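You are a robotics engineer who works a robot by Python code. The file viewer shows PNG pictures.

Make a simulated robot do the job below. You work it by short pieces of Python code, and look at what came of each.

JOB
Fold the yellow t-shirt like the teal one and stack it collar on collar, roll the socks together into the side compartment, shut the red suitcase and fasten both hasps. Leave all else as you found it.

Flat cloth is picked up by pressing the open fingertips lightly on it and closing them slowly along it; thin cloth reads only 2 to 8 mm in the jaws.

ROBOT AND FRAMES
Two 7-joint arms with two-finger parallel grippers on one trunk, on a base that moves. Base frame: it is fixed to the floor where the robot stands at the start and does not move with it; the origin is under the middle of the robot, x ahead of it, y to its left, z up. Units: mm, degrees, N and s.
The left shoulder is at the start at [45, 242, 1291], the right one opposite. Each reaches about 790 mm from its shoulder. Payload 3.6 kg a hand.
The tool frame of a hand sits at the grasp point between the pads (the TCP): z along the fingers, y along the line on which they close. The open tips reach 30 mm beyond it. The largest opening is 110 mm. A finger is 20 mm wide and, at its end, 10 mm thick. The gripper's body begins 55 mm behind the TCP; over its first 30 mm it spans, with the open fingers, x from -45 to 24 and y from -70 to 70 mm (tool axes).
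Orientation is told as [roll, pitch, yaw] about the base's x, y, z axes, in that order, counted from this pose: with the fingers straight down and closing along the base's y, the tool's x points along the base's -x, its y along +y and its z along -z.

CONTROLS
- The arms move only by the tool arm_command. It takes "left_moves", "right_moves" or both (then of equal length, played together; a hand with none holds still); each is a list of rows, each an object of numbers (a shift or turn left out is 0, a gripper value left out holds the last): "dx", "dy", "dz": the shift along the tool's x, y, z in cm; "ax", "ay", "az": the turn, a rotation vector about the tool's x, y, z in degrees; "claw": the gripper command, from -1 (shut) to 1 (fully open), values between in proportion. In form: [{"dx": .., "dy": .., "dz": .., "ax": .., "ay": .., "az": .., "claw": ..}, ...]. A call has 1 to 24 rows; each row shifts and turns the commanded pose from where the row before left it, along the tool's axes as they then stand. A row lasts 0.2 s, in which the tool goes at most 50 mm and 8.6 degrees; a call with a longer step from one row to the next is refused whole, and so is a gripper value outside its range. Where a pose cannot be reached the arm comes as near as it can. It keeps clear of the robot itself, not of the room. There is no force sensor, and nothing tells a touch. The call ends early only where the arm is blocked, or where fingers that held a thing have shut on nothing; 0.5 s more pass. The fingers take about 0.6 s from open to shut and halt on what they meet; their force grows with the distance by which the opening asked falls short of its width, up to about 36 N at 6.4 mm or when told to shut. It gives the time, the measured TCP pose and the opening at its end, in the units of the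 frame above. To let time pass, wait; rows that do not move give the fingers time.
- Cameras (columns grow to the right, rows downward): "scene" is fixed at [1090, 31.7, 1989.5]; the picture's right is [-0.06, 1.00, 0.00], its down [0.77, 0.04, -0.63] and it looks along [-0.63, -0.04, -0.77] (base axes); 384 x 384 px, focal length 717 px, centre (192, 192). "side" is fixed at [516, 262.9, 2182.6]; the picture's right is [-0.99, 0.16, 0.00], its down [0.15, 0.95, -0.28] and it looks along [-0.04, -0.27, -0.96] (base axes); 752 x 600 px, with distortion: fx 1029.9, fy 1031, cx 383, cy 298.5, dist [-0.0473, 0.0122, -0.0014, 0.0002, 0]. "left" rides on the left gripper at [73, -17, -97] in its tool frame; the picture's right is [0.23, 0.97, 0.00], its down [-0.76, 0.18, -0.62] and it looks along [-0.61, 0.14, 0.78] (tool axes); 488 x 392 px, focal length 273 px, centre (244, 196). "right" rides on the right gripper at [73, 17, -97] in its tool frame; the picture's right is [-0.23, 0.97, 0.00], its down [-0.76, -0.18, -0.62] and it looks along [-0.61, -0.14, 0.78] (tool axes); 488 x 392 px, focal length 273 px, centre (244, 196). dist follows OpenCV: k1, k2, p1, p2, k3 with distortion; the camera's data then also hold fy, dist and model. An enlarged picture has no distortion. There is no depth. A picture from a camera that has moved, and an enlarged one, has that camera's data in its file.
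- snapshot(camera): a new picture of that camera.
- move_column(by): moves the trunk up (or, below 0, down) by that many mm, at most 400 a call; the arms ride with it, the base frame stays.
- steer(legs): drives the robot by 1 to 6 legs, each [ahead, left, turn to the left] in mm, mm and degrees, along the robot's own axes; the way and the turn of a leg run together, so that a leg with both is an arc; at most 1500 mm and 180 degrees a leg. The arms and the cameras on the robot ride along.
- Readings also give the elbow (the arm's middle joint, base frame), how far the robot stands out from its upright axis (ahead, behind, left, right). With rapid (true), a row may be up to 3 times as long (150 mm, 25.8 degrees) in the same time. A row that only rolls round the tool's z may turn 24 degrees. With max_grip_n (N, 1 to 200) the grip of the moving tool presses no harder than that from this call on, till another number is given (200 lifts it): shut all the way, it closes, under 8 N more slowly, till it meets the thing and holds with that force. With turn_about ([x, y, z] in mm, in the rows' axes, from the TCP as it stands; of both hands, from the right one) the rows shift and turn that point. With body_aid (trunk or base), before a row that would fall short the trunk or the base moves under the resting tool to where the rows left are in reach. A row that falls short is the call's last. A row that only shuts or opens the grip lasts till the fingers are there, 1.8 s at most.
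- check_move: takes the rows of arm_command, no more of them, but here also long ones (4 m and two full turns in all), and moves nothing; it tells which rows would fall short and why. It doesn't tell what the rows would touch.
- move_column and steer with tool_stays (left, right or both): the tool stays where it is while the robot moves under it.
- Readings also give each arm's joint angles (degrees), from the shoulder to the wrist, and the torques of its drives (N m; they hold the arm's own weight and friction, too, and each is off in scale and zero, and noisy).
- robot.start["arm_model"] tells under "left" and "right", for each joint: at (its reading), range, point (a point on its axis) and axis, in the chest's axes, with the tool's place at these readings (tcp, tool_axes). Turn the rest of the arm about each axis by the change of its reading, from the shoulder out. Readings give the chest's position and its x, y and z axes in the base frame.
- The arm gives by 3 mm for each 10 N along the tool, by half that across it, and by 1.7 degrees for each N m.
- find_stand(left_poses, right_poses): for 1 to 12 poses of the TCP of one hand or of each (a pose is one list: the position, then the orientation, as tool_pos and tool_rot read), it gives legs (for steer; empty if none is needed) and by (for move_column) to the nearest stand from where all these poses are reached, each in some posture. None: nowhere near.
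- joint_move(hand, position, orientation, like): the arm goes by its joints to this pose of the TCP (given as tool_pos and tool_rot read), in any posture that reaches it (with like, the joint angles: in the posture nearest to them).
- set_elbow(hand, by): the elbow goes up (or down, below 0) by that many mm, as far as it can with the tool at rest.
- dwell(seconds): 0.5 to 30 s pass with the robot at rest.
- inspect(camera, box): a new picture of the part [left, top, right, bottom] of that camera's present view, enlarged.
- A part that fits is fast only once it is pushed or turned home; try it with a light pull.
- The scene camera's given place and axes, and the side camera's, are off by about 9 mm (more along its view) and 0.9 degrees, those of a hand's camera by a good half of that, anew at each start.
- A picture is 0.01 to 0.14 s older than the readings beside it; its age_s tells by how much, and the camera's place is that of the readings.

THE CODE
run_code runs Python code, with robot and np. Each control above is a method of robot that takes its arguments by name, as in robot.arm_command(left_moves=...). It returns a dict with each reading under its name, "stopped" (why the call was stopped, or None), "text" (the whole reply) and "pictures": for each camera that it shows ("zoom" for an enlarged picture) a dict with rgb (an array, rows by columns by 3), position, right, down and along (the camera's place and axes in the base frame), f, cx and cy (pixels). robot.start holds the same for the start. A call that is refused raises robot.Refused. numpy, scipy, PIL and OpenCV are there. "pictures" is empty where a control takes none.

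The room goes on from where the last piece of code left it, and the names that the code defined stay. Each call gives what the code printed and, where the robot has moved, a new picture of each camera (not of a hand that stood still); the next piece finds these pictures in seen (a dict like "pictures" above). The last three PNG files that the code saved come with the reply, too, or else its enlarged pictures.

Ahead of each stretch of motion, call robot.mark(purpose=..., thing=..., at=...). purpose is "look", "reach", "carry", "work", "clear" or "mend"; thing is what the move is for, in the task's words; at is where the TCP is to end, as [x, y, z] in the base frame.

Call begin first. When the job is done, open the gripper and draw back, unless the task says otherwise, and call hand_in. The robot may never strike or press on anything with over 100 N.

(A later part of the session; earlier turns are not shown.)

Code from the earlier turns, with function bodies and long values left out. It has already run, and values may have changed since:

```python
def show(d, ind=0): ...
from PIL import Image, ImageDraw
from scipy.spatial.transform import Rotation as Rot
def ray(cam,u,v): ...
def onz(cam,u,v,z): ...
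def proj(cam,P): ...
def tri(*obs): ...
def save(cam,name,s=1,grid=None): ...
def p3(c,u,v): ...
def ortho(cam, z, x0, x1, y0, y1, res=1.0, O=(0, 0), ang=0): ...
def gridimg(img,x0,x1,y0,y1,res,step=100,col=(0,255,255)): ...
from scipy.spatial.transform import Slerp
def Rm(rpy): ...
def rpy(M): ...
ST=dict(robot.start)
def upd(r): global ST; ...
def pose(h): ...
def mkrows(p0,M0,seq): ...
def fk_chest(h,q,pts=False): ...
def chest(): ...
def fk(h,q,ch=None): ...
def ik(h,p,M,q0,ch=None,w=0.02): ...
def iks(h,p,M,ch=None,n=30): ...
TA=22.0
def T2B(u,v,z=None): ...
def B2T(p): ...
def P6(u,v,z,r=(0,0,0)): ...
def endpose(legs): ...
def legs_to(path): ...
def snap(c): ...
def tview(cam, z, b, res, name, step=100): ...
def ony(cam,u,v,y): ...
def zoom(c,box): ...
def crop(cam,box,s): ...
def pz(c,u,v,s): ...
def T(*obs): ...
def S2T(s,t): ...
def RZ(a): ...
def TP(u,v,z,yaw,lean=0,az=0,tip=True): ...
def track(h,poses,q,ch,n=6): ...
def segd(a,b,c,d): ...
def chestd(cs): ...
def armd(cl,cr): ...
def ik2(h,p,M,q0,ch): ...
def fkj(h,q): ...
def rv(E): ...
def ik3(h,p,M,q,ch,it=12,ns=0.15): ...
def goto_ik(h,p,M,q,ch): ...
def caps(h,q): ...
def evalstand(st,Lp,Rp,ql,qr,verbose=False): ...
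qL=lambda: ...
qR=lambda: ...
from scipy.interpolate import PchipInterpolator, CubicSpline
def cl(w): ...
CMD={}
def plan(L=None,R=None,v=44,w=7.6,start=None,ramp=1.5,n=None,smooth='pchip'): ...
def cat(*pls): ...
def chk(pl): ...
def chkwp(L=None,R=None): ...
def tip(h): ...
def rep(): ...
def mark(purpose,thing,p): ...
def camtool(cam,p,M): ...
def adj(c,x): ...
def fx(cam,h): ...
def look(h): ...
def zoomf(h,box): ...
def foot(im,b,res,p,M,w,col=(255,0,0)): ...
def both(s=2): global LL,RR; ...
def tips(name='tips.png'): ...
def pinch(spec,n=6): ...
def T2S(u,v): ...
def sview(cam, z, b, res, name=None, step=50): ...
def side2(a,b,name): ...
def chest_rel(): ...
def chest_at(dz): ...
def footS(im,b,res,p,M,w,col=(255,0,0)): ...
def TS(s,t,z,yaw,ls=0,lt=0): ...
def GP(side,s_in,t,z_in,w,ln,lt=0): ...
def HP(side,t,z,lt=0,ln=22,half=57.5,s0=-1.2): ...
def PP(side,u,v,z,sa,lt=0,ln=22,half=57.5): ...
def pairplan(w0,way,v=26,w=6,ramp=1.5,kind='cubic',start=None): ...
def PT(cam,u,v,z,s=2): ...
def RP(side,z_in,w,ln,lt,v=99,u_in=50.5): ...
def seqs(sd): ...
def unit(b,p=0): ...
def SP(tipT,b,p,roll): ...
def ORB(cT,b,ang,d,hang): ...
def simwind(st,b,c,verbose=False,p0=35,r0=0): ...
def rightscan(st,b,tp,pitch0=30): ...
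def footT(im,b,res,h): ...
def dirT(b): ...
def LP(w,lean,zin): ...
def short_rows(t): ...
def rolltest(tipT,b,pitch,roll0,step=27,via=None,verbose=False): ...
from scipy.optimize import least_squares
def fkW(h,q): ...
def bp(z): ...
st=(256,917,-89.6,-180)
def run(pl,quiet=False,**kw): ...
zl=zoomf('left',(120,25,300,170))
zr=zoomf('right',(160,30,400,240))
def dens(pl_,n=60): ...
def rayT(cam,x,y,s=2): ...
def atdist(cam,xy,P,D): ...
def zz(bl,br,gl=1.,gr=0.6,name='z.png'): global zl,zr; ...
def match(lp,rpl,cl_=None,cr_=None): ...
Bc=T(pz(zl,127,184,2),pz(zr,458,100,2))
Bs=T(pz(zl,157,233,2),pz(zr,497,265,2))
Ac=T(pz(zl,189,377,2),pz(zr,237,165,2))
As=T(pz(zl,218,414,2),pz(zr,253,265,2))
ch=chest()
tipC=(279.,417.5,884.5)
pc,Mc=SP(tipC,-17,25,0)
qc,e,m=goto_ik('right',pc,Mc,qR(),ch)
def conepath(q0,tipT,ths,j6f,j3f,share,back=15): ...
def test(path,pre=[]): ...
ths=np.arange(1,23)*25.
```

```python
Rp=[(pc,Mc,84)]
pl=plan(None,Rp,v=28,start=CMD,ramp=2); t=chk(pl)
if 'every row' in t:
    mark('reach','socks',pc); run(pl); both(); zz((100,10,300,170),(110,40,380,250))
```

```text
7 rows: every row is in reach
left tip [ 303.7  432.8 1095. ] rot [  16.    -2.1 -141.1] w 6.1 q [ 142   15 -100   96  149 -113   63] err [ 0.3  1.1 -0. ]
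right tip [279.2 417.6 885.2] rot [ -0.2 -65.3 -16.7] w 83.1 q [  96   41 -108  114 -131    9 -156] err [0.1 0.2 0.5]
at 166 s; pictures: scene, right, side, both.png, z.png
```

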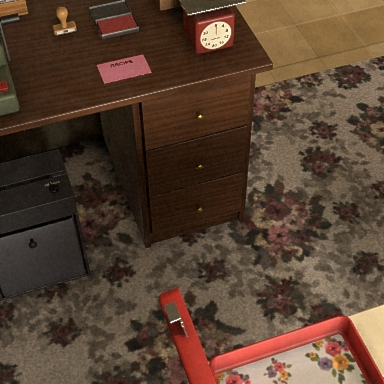

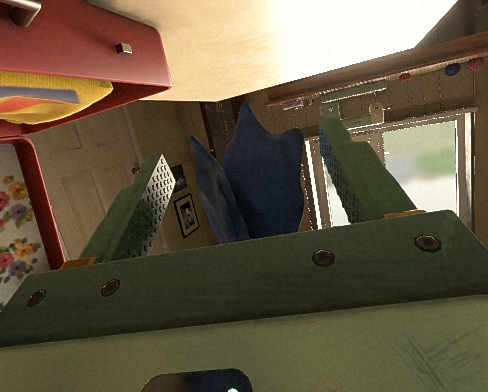

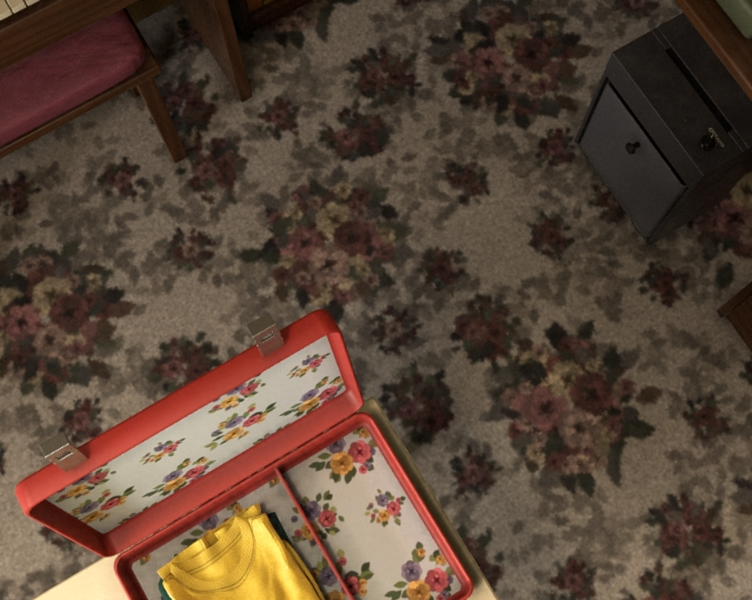

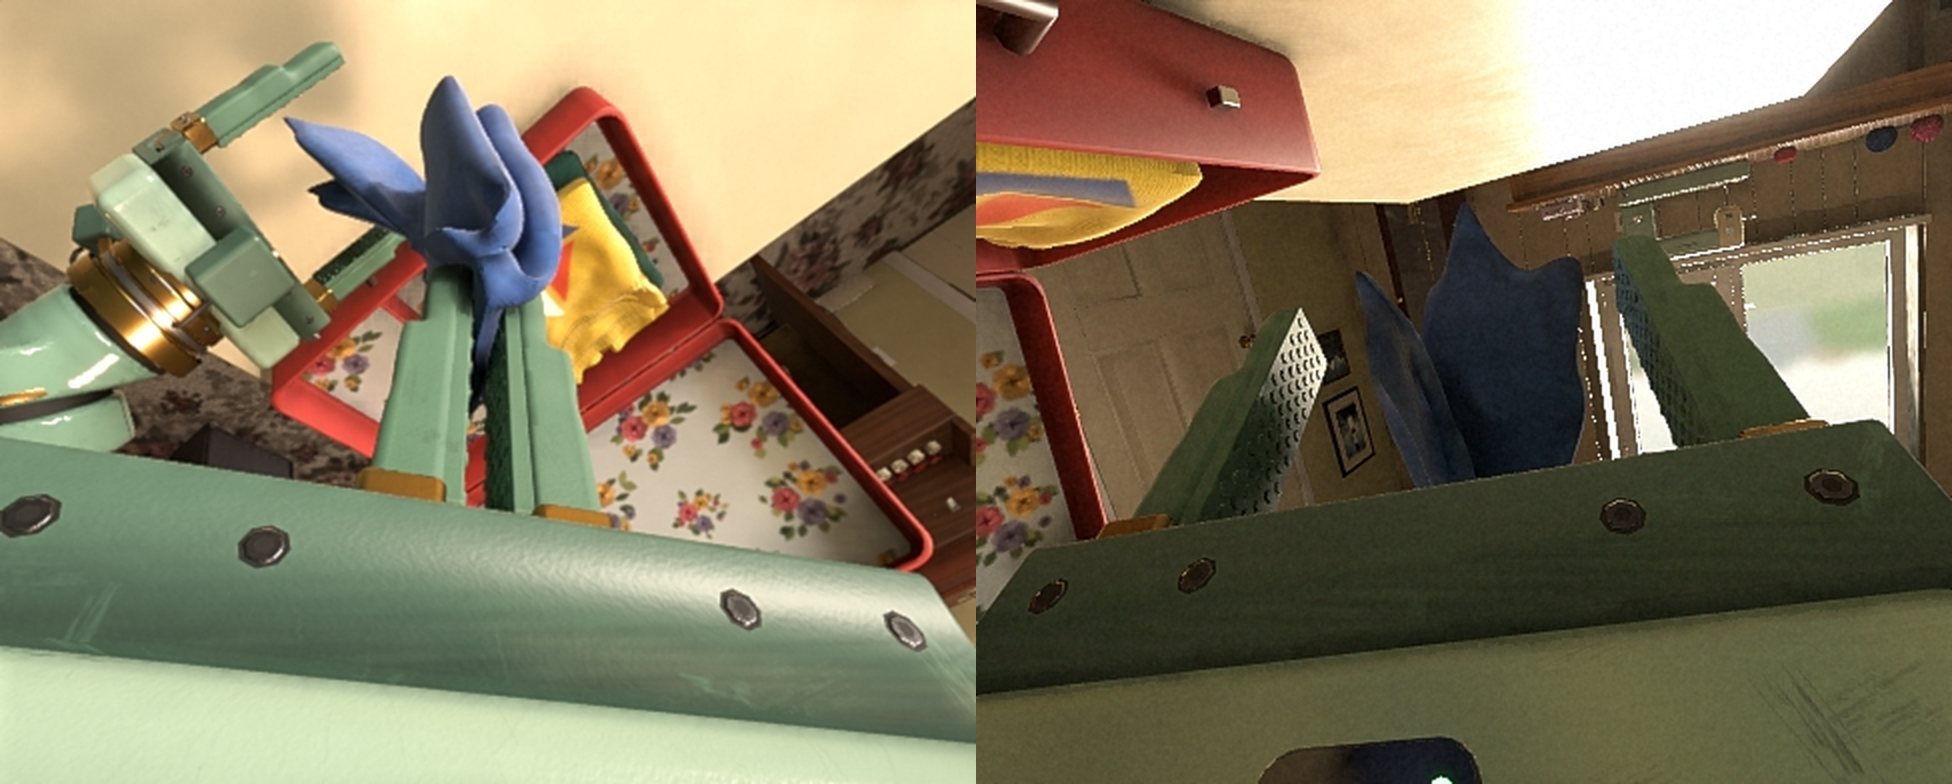

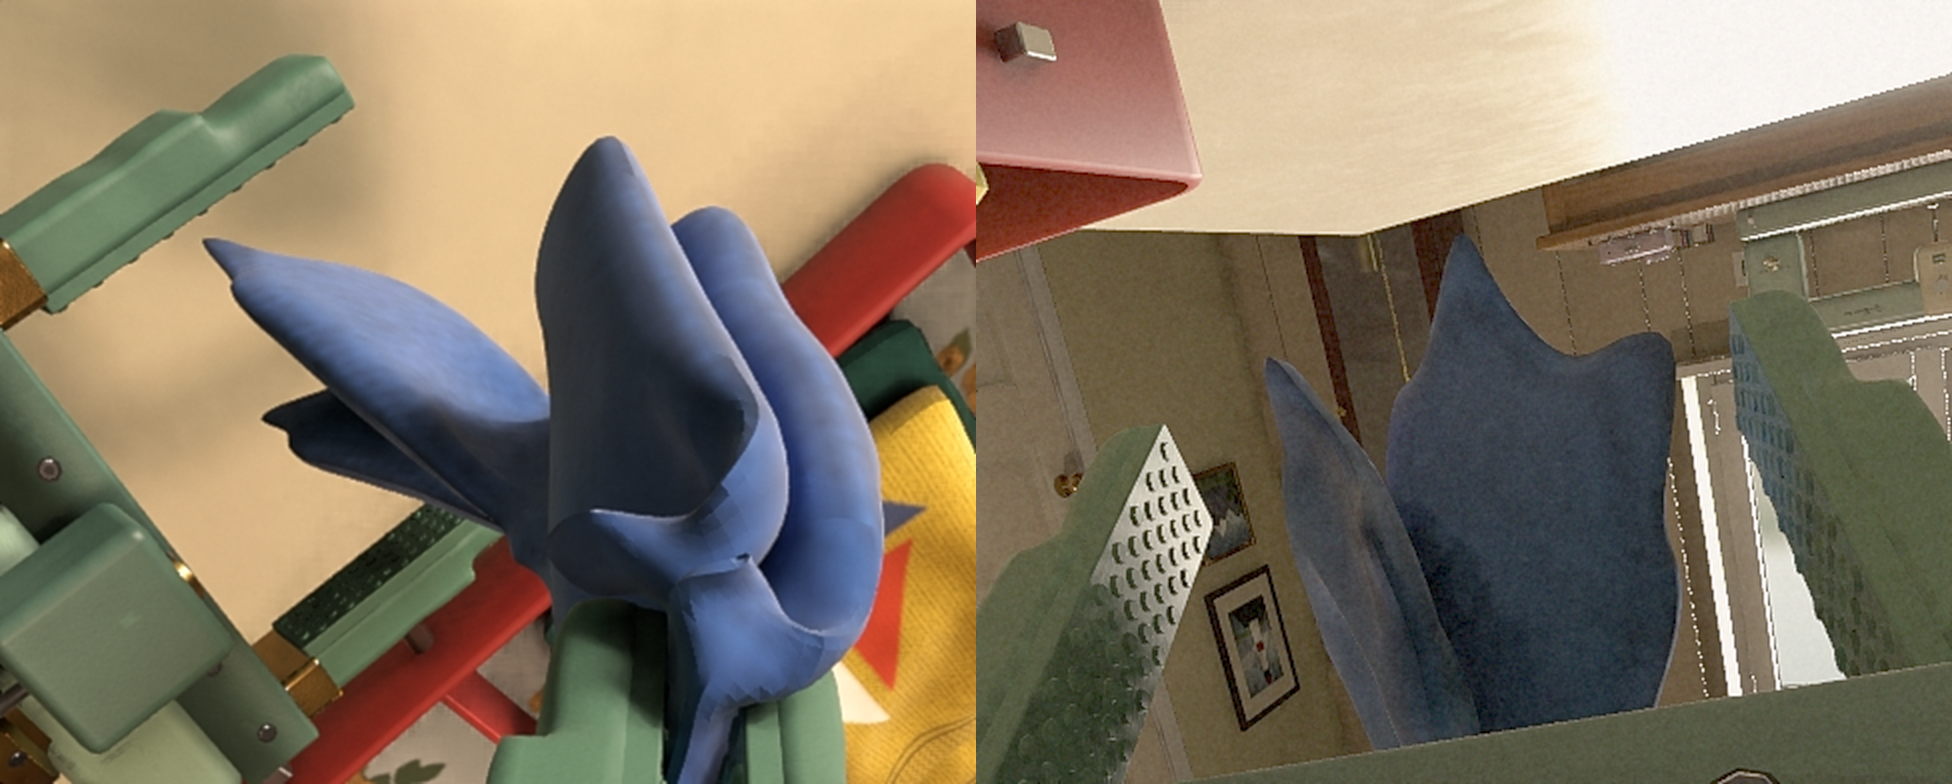

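```python
def inR(PT_):
    p,M=pose('right'); q=M.T@(T2B(*PT_)-p); return np.array([q[0],q[1],q[2]-30]).round(1)   # x, y, distance beyond the tips
for nm,a,b in (('B inner corner',(205,240),(685,340)),('B inner shoulder',(232,290),(702,580)),('A inner corner',(263,418),(294,360)),('A inner sh',(292,452),(310,540))):
    P,e=T(pz(zl,*a,2),pz(zr,*b,2)); print(nm,P,e,inR(P))
Bc=T(pz(zl,205,240,2),pz(zr,685,340,2))[0]
for nm,xy,D in (('B outer corner',(486,237),38),('B notch',(600,355),20),('B outer shoulder',(418,410),55)):
    h,o=atdist(zr,xy,Bc,D); print(nm,[inR(x[0]).tolist() for x in o])
p,M=pose('right'); w=ST['right_gripper_width']
for nm,loc in (('tip inner top',(-10,w/2,30)),('tip inner top -',(-10,-w/2,30))):
    print(nm,proj(zl,p+M@np.array(loc))*2)
P,e=T(pz(zl,353,104,2),pz(zr,760,430,2)); print(inR(P),e)
```

```text
B inner corner [252.4 453.4 878. ] [1.8, 1.8] [ 21.5  26.5 -29.8]
B inner shoulder [255.9 449.9 906.2] [2.4, 2.4] [ -5.9  24.1 -37.6]
A inner corner [230.1 418.2 872.5] [2.7, 2.7] [ 31.2 -13.7 -37.6]
A inner sh [233.9 413.2 891.4] [1.8, 1.8] [ 11.9 -17.4 -40.8]
B outer corner [[46.1, 12.0, -54.4], [26.5, 7.2, 2.6]]
B notch [[30.0, 19.5, -45.9], [13.8, 19.1, -12.9]]
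B outer shoulder [[43.8, 7.4, -75.7], [1.4, -9.4, 7.0]]
tip inner top [330.7  93.2]
tip inner top - [512.6 449. ]
[-11.7  39.8   2.3] [1.4, 1.4]
at 166 s; pictures: none, as the robot has not moved
```

```python
p,M=CMD['right']; pe=p+M@np.array([5.,0,-3.])
seq=[(p+(pe-p)*min(1,(k+1)/3),M,float(cl(w)) if w>0 else -1.) for k,w in enumerate((66,48,32,18,8,0))]
rows=mkrows(p,M,seq)+[dict(dx=0.,claw=-1.)]
pl=dict(rows={'right':rows},end={'right':(pe,M)},claw={'right':-1.},n=len(rows))
mark('reach','socks',pe); run(pl); zz((100,10,300,170),(110,40,380,250))
```

```text
left tip [ 303.7  432.8 1095. ] rot [  16.    -2.1 -141.1] w 6.1 q [ 142   15 -100   96  149 -113   63] err [ 0.3  1.1 -0. ]
right tip [274.2 419.3 881.6] rot [  0.2 -65.3 -17.1] w 3.7 q [  96   42 -108  115 -131    8 -156] err [-0.4  0.2  0.2]
at 168 s; pictures: scene, right, side, z.png
```

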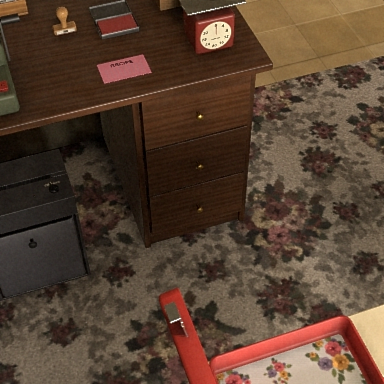

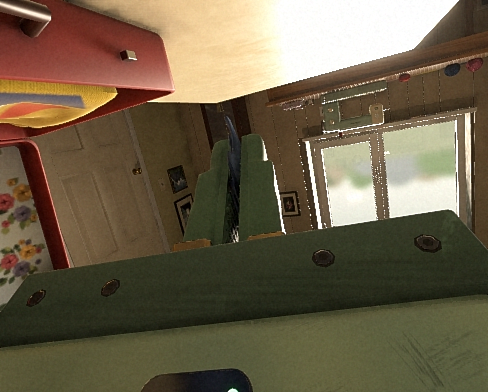

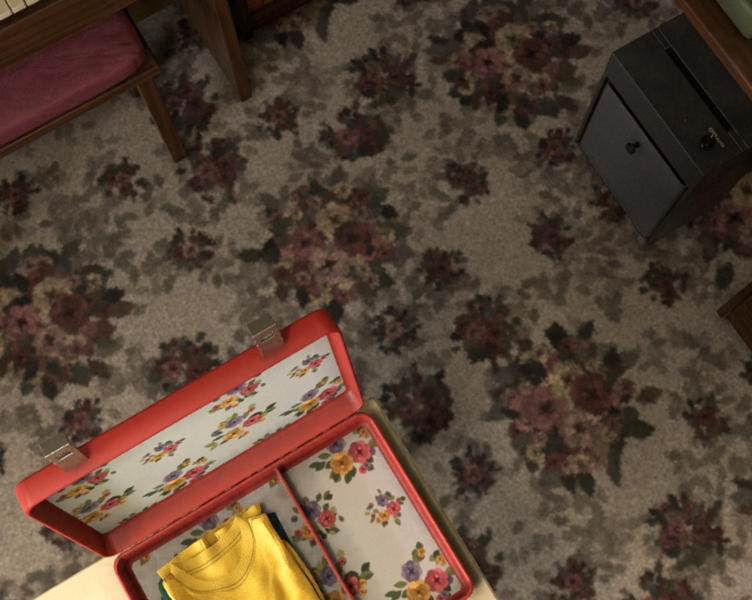

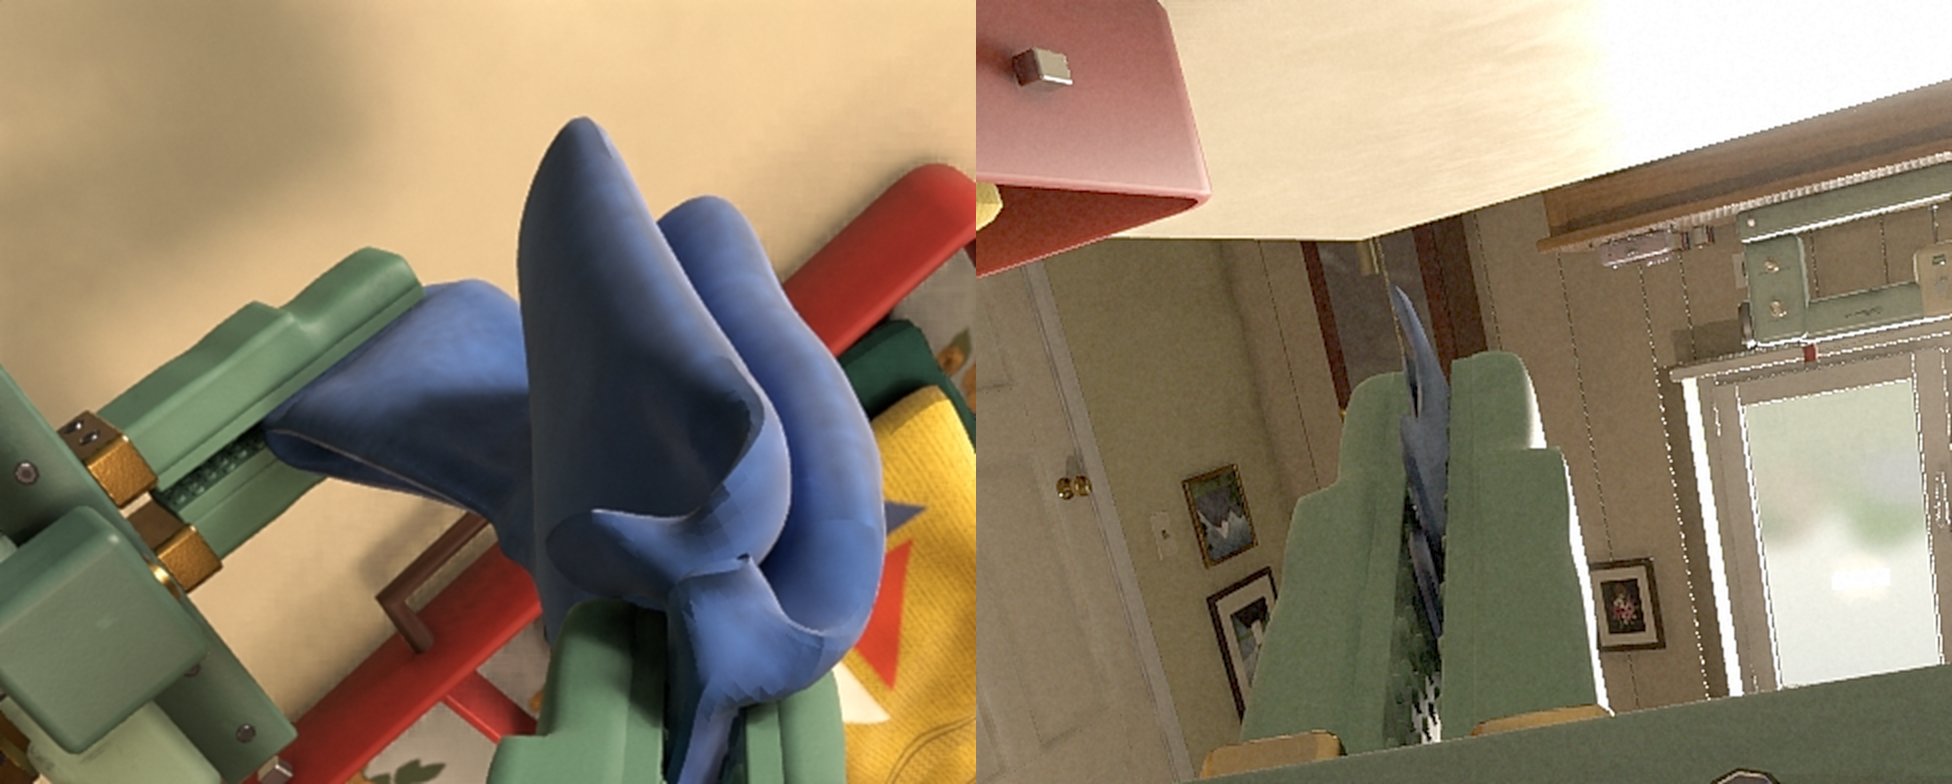

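```python
ch=chest(); q0=qR(); pR0,MR0=CMD['right']; X=pR0+15*MR0[:,2]
ths=np.arange(0,601,5.)
sm=lambda x: (lambda t:t*t*(3-2*t))(np.clip(x,0,1))
cp=conepath(q0,None,ths,lambda th:q0[5]+(12-q0[5])*sm(th/100),lambda th:q0[2]+(-98-q0[2])*sm(th/450),lambda th:0.465*th)
Rfix=MR0@cp[0][1].T
RMs=Rot.from_matrix([Rfix@a[1] for a in cp]); RSl=Slerp(ths,RMs)
def RP(th):
    M=RSl(th).as_matrix(); return X-15*M[:,2],M
def frame(th):
    a=RP(th)[1][:,2]; e1=np.array([0,0,1.])-a[2]*a; e1/=np.linalg.norm(e1); e2=np.cross(e1,a); return a,e1,e2
def rollang(th):
    a,e1,e2=frame(th); d=-RP(th)[1][:,0]; r=np.degrees(np.arctan2(-d@e2,d@e1)); return r+360*round((th-r)/360)
print([(int(t),*np.round(bp(frame(t)[0])).astype(int).tolist(),round(rollang(t))) for t in (0,100,200,300,400,500,600)])
pL0,ML0=CMD['left']; tL=pL0+30*ML0[:,2]; a,e1,e2=frame(0)
print('e2',(RZ(-TA)@e2).round(2),'left tips',np.round([(tL-X)@a,(tL-X)@e1,(tL-X)@e2]),'inner edge',np.round([(tL-28*ML0[:,0]-X)@k for k in (a,e1,e2)]))
def len2d(roll,P,hx=10.5,hy=16.5,t=4.0):
    """taut length from the clamp's exit round the spindle to the point P=(e1,e2)"""
    c,s=np.cos(np.radians(roll)),np.sin(np.radians(roll))
    rot=lambda x,y: np.array([x*c+y*s,-x*s+y*c])     # positive roll takes the top toward -e2
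    cs=[(hx,0),(hx,hy),(-hx,hy),(-hx,-hy),(hx,-hy)]+[(hx,hy),(-hx,hy),(-hx,-hy),(hx,-hy)]*2
    L=0;k=0;ang=0;P=np.array(P,float)
    while True:
        Q=rot(*cs[k]); dv=P-Q; phi=np.degrees(np.arctan2(dv[1],dv[0]))+roll   # direction in the spindle's own frame, unwrapped
        if phi>90*(k+1): L+=np.linalg.norm(np.subtract(cs[k+1],cs[k])); k+=1
        else: break
    w=np.radians(max(phi,0)); return L+np.linalg.norm(dv)+0.6*t*w+t*max(0,w-2*np.pi),phi
for roll,P in ((0,(200,0)),(90,(186,0)),(180,(154,0)),(270,(123,0)),(360,(91,0)),(420,(26,24)),(450,(26,24))): print(roll,P,np.round(len2d(roll,P)))
```

```text
[(0, -17, 25, 0), (100, -12, 27, 103), (200, -9, 21, 207), (300, -12, 12, 312), (400, -17, 7, 414), (500, -22, 8, 514), (600, -24, 13, 612)]
e2 [ 0.3  1.  -0. ] left tips [-54. 204.  21.] inner edge [-69. 198.  -2.]
0 (200, 0) [190.   0.]
90 (186, 0) [190.  94.]
180 (154, 0) [190. 187.]
270 (123, 0) [189. 276.]
360 (91, 0) [190. 372.]
420 (26, 24) [180. 495.]
450 (26, 24) [194. 525.]
at 168 s; pictures: none, as the robot has not moved
```

```python
from scipy.optimize import brentq
L0=192.
def Lori(th):
    a,e1,e2=frame(th); b=bp(a)[0]
    Mt=TP(0,0,0,b+180,lean=10,az=b+90)[1]                       # ridge along the spindle, fingers about down
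    Mp=np.array([a,np.cross(-e1,a),-e1]).T; Mp=Rot.from_rotvec(-a*np.radians(12)).as_matrix()@Mp
    M=Slerp([0,1],Rot.from_matrix([Mt,Mp]))(sm((th-200)/200)).as_matrix()
    return Slerp([0,1],Rot.from_matrix([ML0,M]))(sm(th/190)).as_matrix()
def LPth(th,slack=None,axf=None,phf=None):
    a,e1,e2=frame(th); M=Lori(th); r=rollang(th)
    ax=np.interp(th,[0,100,200,300,400,600],[-54,-44,-30,-14,0,0]) if axf is None else axf(th)
    ph=np.radians(np.interp(th,[0,150,280,350,420,600],[5.9,2,6,18,45,45]) if phf is None else phf(th))
    sl=np.interp(th,[0,45,400],[0,3,6]) if slack is None else slack(th)
    tp=lambda d: X+ax*a+d*(np.cos(ph)*e1+np.sin(ph)*e2)
    def f(d):
        I=tp(d)-28*M[:,0]-X; return np.hypot(len2d(r,(I@e1,I@e2))[0],I@a+27)-(L0-sl)
    d=brentq(f,33,260) if f(33)<0 else 33
    return tp(d)-30*M[:,2],M,d
for th in (0,50,100,150,200,250,300,350,380,400,420):
    p,M,d=LPth(th); print(th,round(d),B2T(p+30*M[:,2]).round(),rpy(RZ(-TA)@M))
tt=np.arange(50,421,46.)
print(evalstand(st,[LPth(t)[:2] for t in tt],[RP(t) for t in tt],qL(),qR(),True))
def wind(th0,th1,n,fL=LPth,ease=(2,2)):
    k=np.arange(n)+.5; vel=np.minimum(1,np.minimum(k/ease[0],(n-k)/ease[1])); T_=th0+(th1-th0)*np.cumsum(vel)/vel.sum()
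    Ls=[fL(t)[:2]+(None,) for t in T_]; Rs=[RP(t)+(None,) for t in T_]
    rows={'left':mkrows(*CMD['left'],Ls),'right':mkrows(*CMD['right'],Rs)}
    for h in rows: print(h,'max step',max(round(np.linalg.norm([r['dx'],r['dy'],r['dz']])*10,1) for r in rows[h]),max(round(np.linalg.norm([r['ax'],r['ay'],r['az']]),2) for r in rows[h]))
    return dict(rows=rows,end={'left':Ls[-1][:2],'right':Rs[-1][:2]},claw={},n=n)
pl=wind(0,185,24,ease=(1.5,1)); chk(pl)
tt=np.arange(1,22)*25.; chkwp([LPth(t)[:2] for t in tt],[RP(t) for t in tt])
```

```text
0 205 [ 303.  432. 1095.] [  15.9   -1.9 -141.3]
50 198 [ 310.  426. 1086.] [  15.    -1.2 -150.5]
100 189 [ 310.  423. 1075.] [  12.9   -0.2 -168.8]
150 169 [ 299.  422. 1057.] [ 10.7   0.  175.3]
200 148 [ 287.  428. 1036.] [ 10.    0.  170.6]
250 128 [ 278.  431. 1016.] [ 10.3  -2.5 170.1]
300 105 [273. 438. 992.] [ 11.   -6.  168.3]
350 78 [271. 445. 962.] [ 11.7  -7.2 165.6]
380 59 [273. 450. 939.] [ 11.9  -7.  163.7]
400 48 [274. 450. 926.] [ 12.   -6.6 162.5]
420 33 [271. 444. 911.] [ 12.   -6.3 161.3]
[ 137.   16.  -96.   96.  146. -115.   54.] 0.0 [  97.   42. -108.  114. -106.   10. -131.] 0.0 chest 160 arms 123
[ 131.   19.  -91.   97.  143. -117.   39.] 0.0 [  93.   42. -101.  112.  -91.   17. -105.] 0.0 chest 159 arms 106
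[ 125.   19.  -86.   97.  141. -118.   26.] 0.0 [ 90.  43. -99. 110. -77.  17. -74.] 0.0 chest 163 arms 92
[ 121.   19.  -84.   98.  139. -117.   20.] 0.0 [ 88.  43. -98. 109. -60.  16. -44.] 0.0 chest 161 arms 91
[ 118.   18.  -84.  100.  135. -115.   21.] 0.0 [ 85.  44. -98. 108. -40.  14. -16.] 0.0 chest 160 arms 70
[ 113.   20.  -82.  103.  130. -111.   20.] 0.0 [ 83.  44. -97. 108. -18.  12.   9.] 0.0 chest 163 arms 65
[ 109.   22.  -81.  108.  124. -108.   19.] 0.0 [ 80.  44. -96. 108.   5.  11.  33.] 0.0 chest 160 arms 66
[ 103.   23.  -81.  111.  118. -106.   16.] 0.0 [ 77.  45. -95. 109.  28.  10.  56.] 0.0 chest 153 arms 37
[  99.   22.  -82.  110.  113. -105.   12.] 0.0 [ 74.  45. -93. 111.  51.   9.  79.] 0.0 chest 160 arms 7
err 0 0 margin 18 30 chest 153 arms 7
left max step 4.0 3.11
right max step 0.2 8.48
24 rows: every row is in reach
every row is in reach
at 168 s; pictures: scene, side
```

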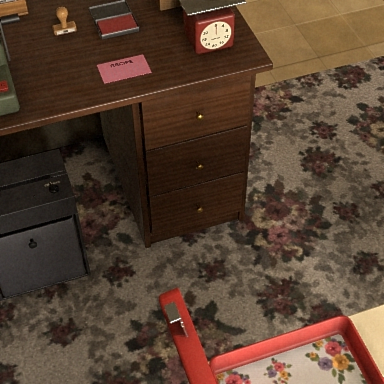

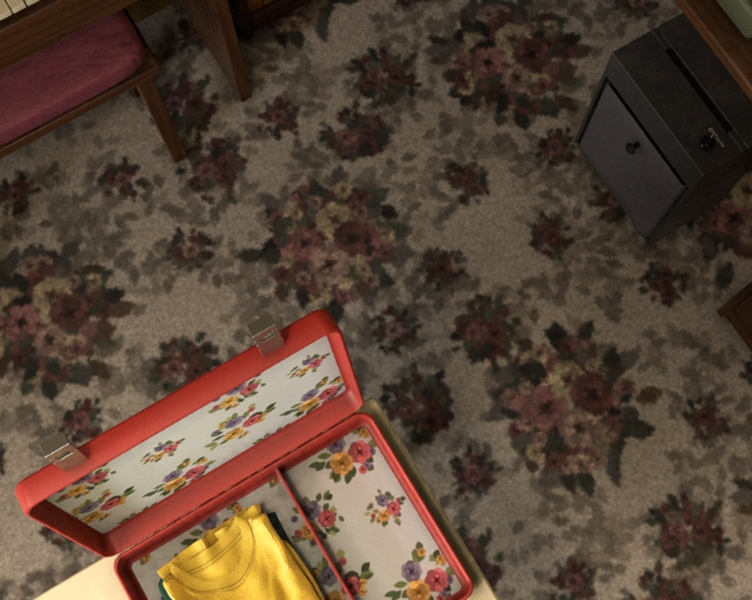

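```python
mark('work','socks',RP(420)[0]); run(pl); both(); zz((100,10,340,200),(110,40,380,250))
```

```text
left tip [ 290.8  427.3 1041.8] rot [ 10.1   0.  170.7] w 6.1 q [ 121   20  -84  100  138 -117   21] err [-0.3  1.  -0.8]
right tip [274.8 420.7 882.1] rot [-26.6  65.4 141.7] w 3.7 q [ 82  43 -91 109 -72  20 -40] err [-0.4 -0.   0.1]
at 173 s; pictures: scene, right, left, side, both.png, z.png
```

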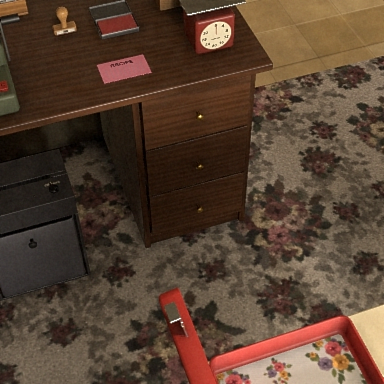

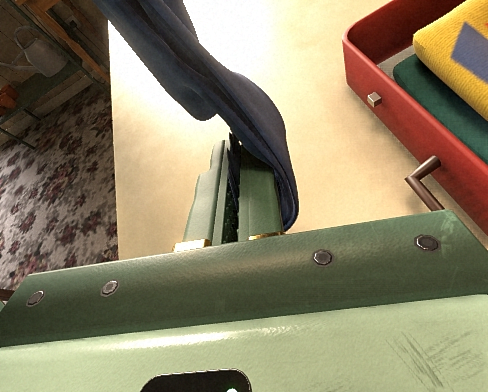

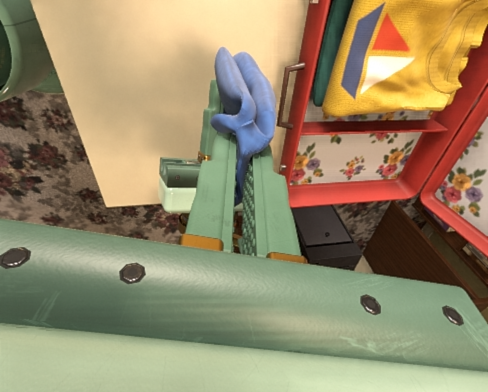

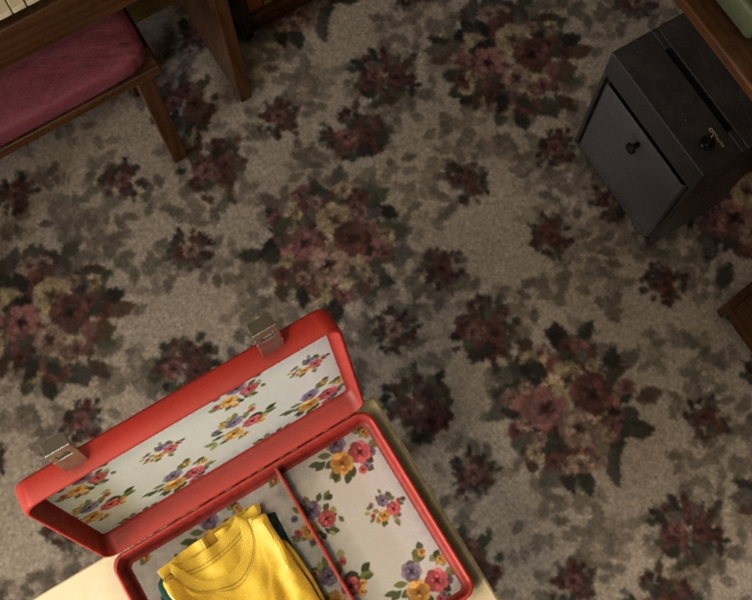

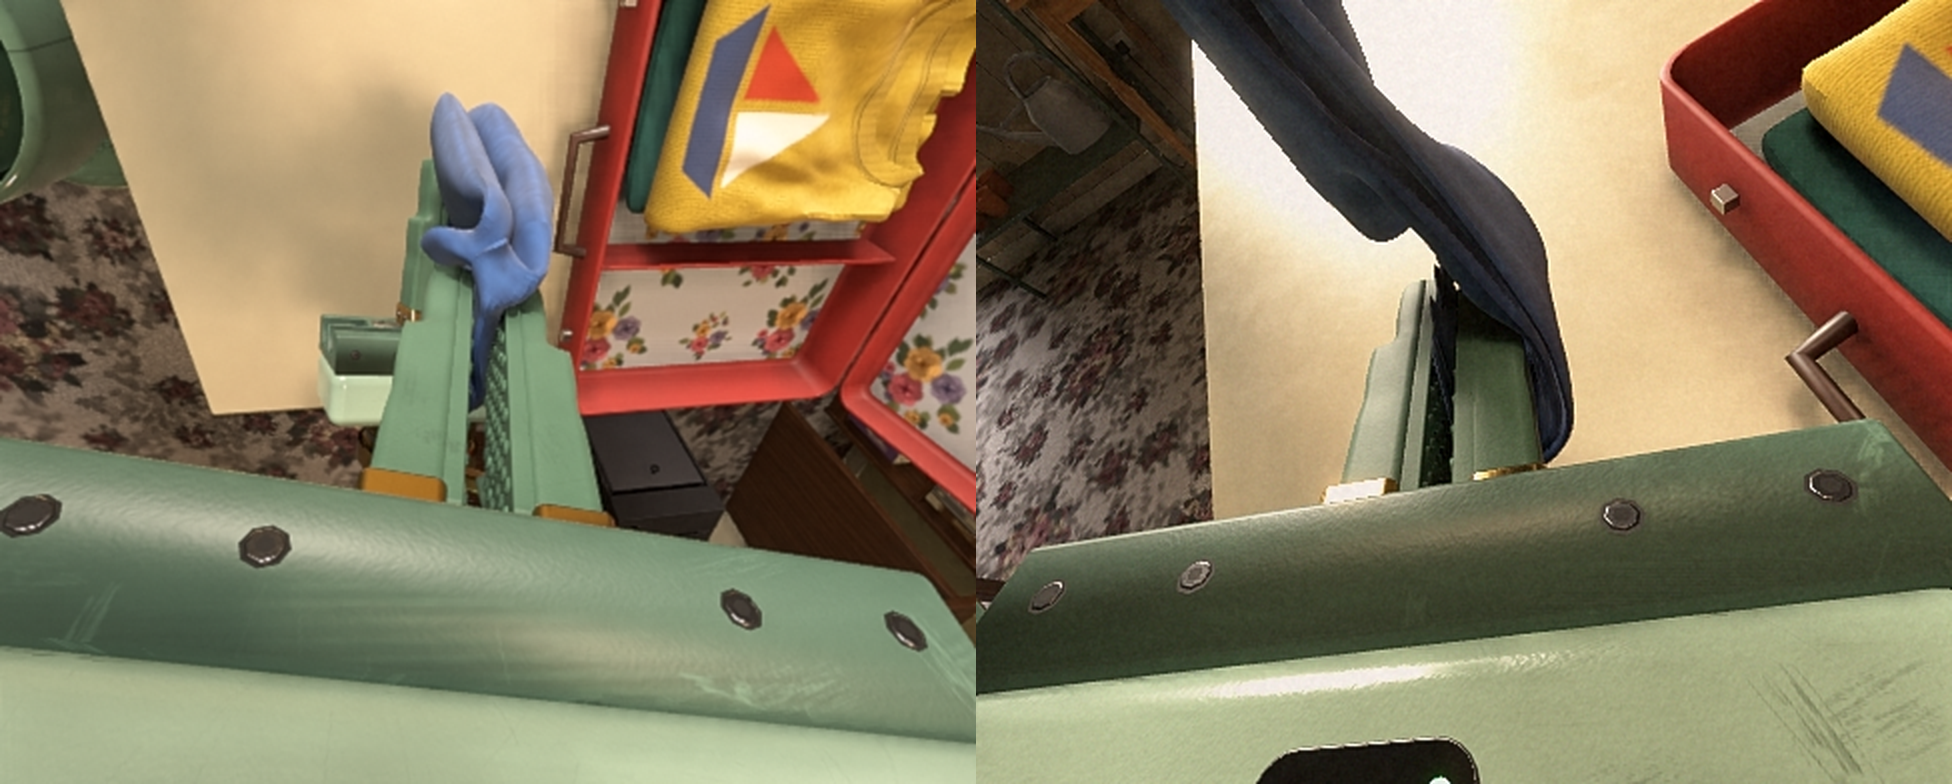

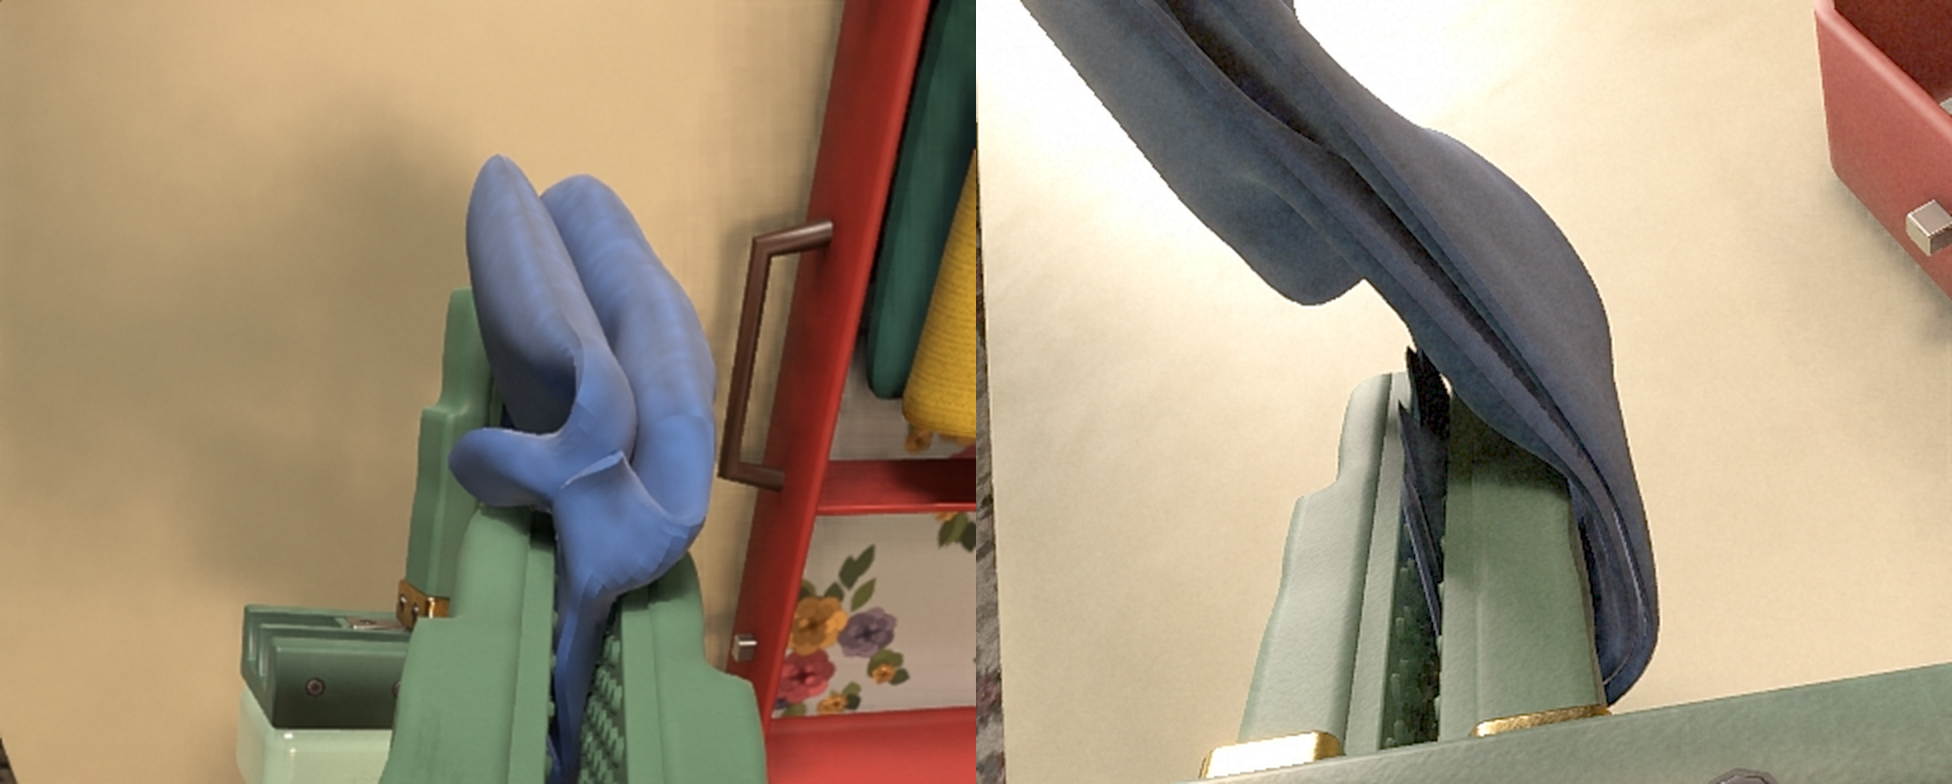

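```python
def onR(cam,x,y,axis,val):
    p,M=pose('right'); c,u,v=pz(cam,x,y,2); d=np.array(c['along'])+np.array(c['right'])*(u-c['cx'])/c['f']+np.array(c['down'])*(v-c['cy'])/c['f']
    o=M.T@(np.array(c['position'])-p); d=M.T@d; t=(val-o[axis])/d[axis]; q=o+t*d; q[2]-=30; return q.round(1)
for xy in ((640,695),(668,640),(665,580),(630,510),(590,455)):
    print(xy,[onR(zr,*xy,0,x).tolist() for x in (-14,0,12,25)])
print('toe edge',onR(zr,458,635,1,0),onR(zr,425,405,1,0),onR(zr,435,350,1,0))
print('heel',T(pz(zl,500,158,2),pz(zr,335,303,2)),inR(T(pz(zl,500,158,2),pz(zr,335,303,2))[0]))
```

```text
(640, 695) [[-14.0, 16.0, -45.3], [0.0, 16.2, -58.8], [12.0, 16.3, -70.3], [25.0, 16.5, -82.8]]
(668, 640) [[-14.0, 20.5, -36.8], [0.0, 20.0, -51.6], [12.0, 19.5, -64.3], [25.0, 19.0, -78.1]]
(665, 580) [[-14.0, 21.7, -25.2], [0.0, 21.0, -41.9], [12.0, 20.3, -56.2], [25.0, 19.6, -71.7]]
(630, 510) [[-14.0, 18.9, -8.0], [0.0, 18.6, -27.5], [12.0, 18.4, -44.2], [25.0, 18.1, -62.3]]
(590, 455) [[-14.0, 14.3, 9.0], [0.0, 14.8, -13.2], [12.0, 15.2, -32.3], [25.0, 15.6, -53.0]]
toe edge [ 10.2   0.  -57. ] [ 26.    0.  -39.6] [ 24.7   0.  -24.4]
heel (array([306.3, 426.9, 891.9]), [7.1, 7.1]) [ 17.6 -15.1  24.3]
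at 173 s; pictures: none, as the robot has not moved
```

```python
pl=wind(185,365,24,ease=(1.2,1.5)); t=chk(pl)
if 'every row' in t:
    run(pl); both(); zz((100,10,340,200),(110,40,380,250))
```

```text
left max step 6.6 0.66
right max step 0.2 8.34
24 rows: every row is in reach
left tip [272.7 448.9 949.2] rot [ 12.   -7.2 164.8] w 6.0 q [ 104   24  -81  112  119 -106   18] err [ 0.4  1.  -0.2]
right tip [276.  419.7 886.2] rot [ 67.  -69.9 -83.7] w 3.7 q [ 74  44 -91 109   9   9  67] err [0.  0.8 0.6]
at 180 s; pictures: scene, right, left, side, both.png, z.png
```

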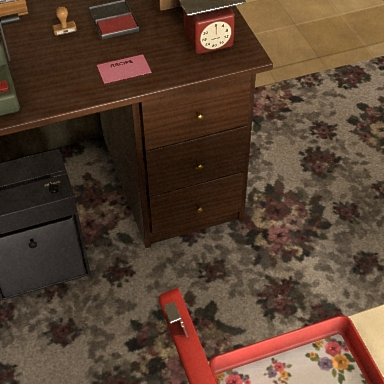

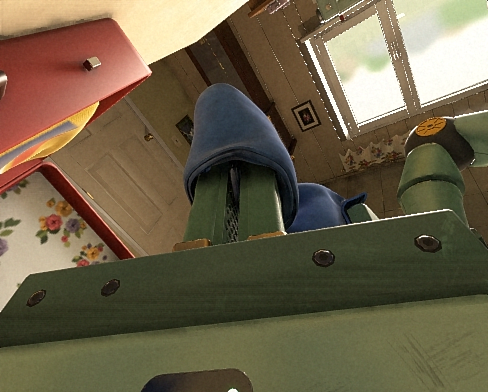

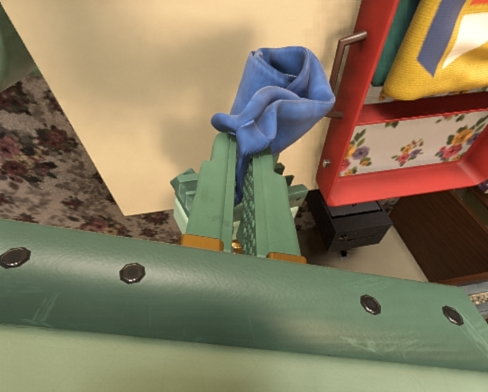

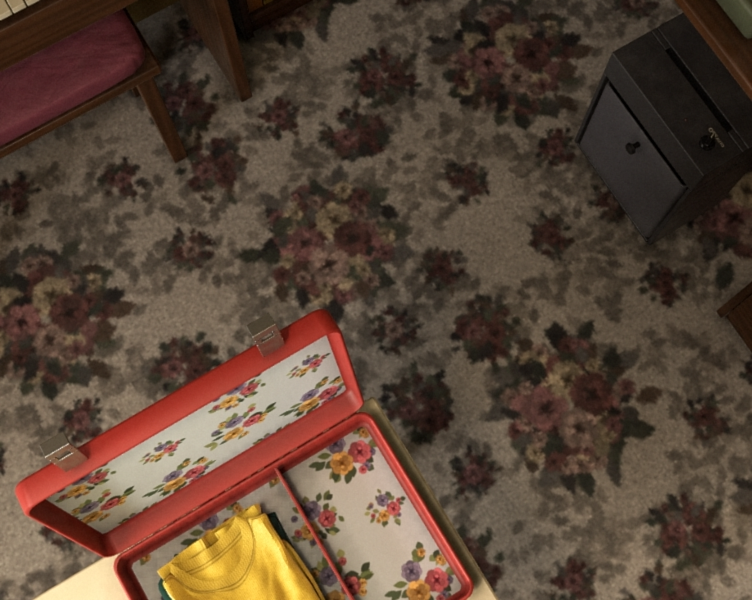

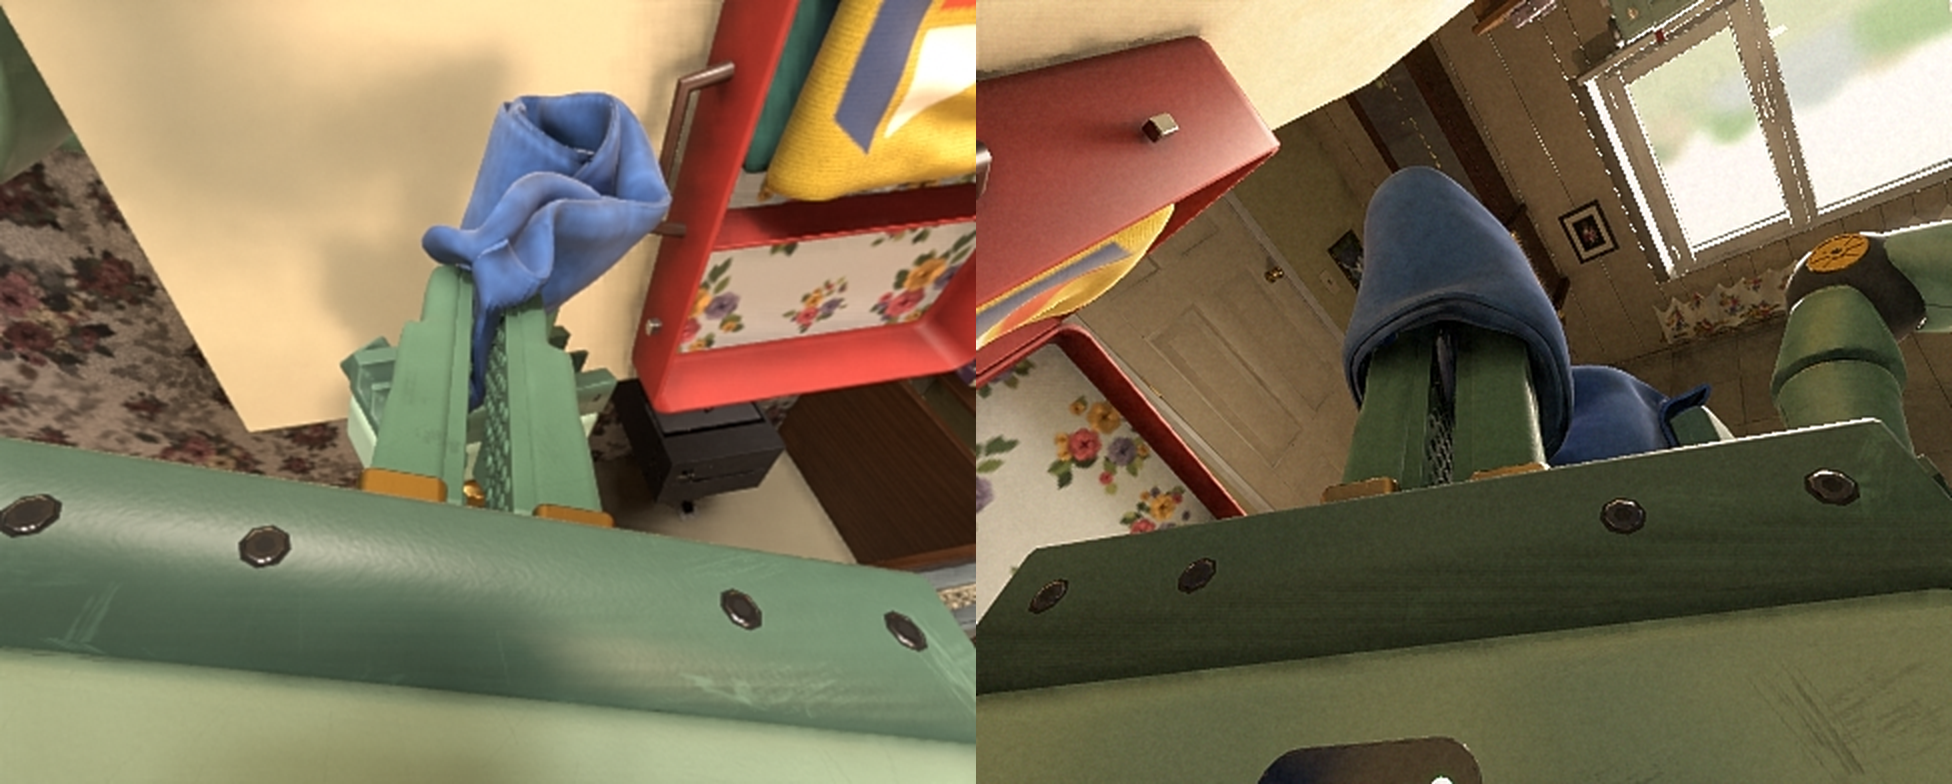

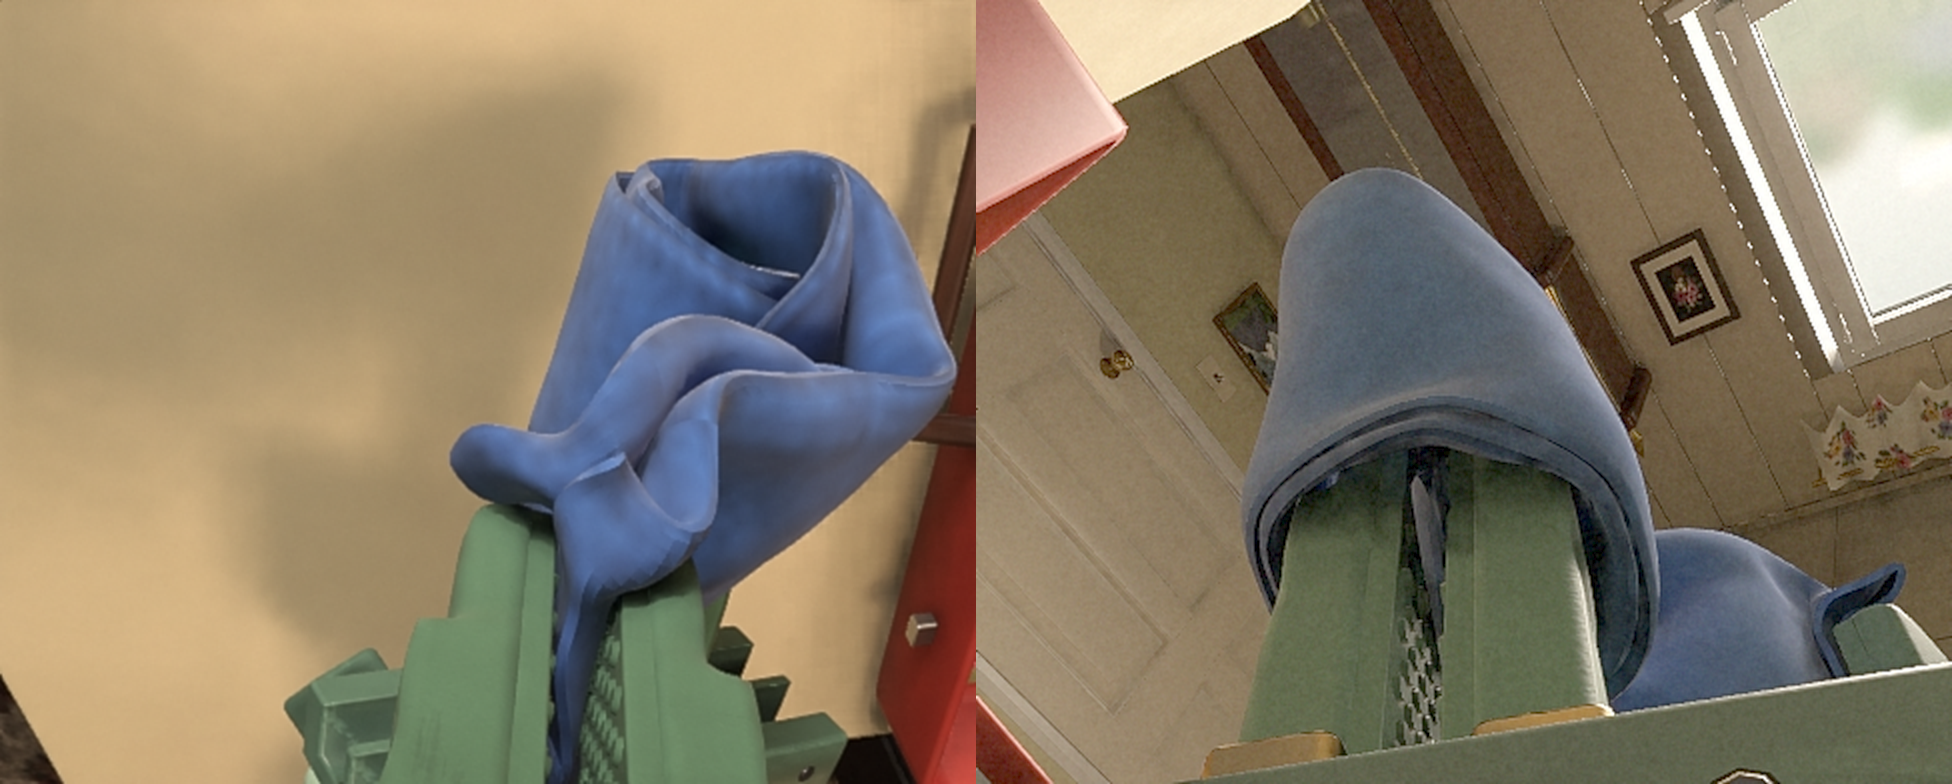

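```python
print('outer end at bottom',onR(zr,394,168,0,13),onR(zr,394,168,0,17),'inner edge',onR(zr,450,420,0,14))
def leftrel(th):
    a,e1,e2=frame(th); p,M=CMD['left']; t=p+30*M[:,2]-X; return np.array([t@a,t@e1,t@e2])
r0=leftrel(365); print(r0.round())
thk=[365,385,405,422,437]; K=np.array([r0,[0,54,27],[3,43,24],[6,37,19],[8,34,14]])
fK=PchipInterpolator(thk,K)
def L3(th):
    a,e1,e2=frame(th); k=fK(th); M=Lori(th); return X+k[0]*a+k[1]*e1+k[2]*e2-30*M[:,2],M
for th in (365,375,385,395,405,415,425,437):
    a,e1,e2=frame(th); p,M=L3(th); I=p+30*M[:,2]-28*M[:,0]-X; print(th,round(rollang(th)),np.round(len2d(rollang(th),(I@e1,I@e2))))
pl=wind(365,437,11,fL=L3,ease=(1.2,2.5)); t=chk(pl)
```

```text
outer end at bottom [ 13.  -17.1  97.6] [ 17.  -14.8  82.4] inner edge [ 14.   -0.2 -21.5]
[-5. 62. 27.]
365 379 [186. 418.]
375 389 [188. 428.]
385 399 [188. 439.]
395 409 [187. 449.]
405 420 [185. 466.]
415 430 [185. 481.]
425 440 [186. 494.]
437 452 [187. 506.]
left max step 5.0 0.5
right max step 0.2 8.09
11 rows: every row is in reach
at 182 s; pictures: scene, side
```

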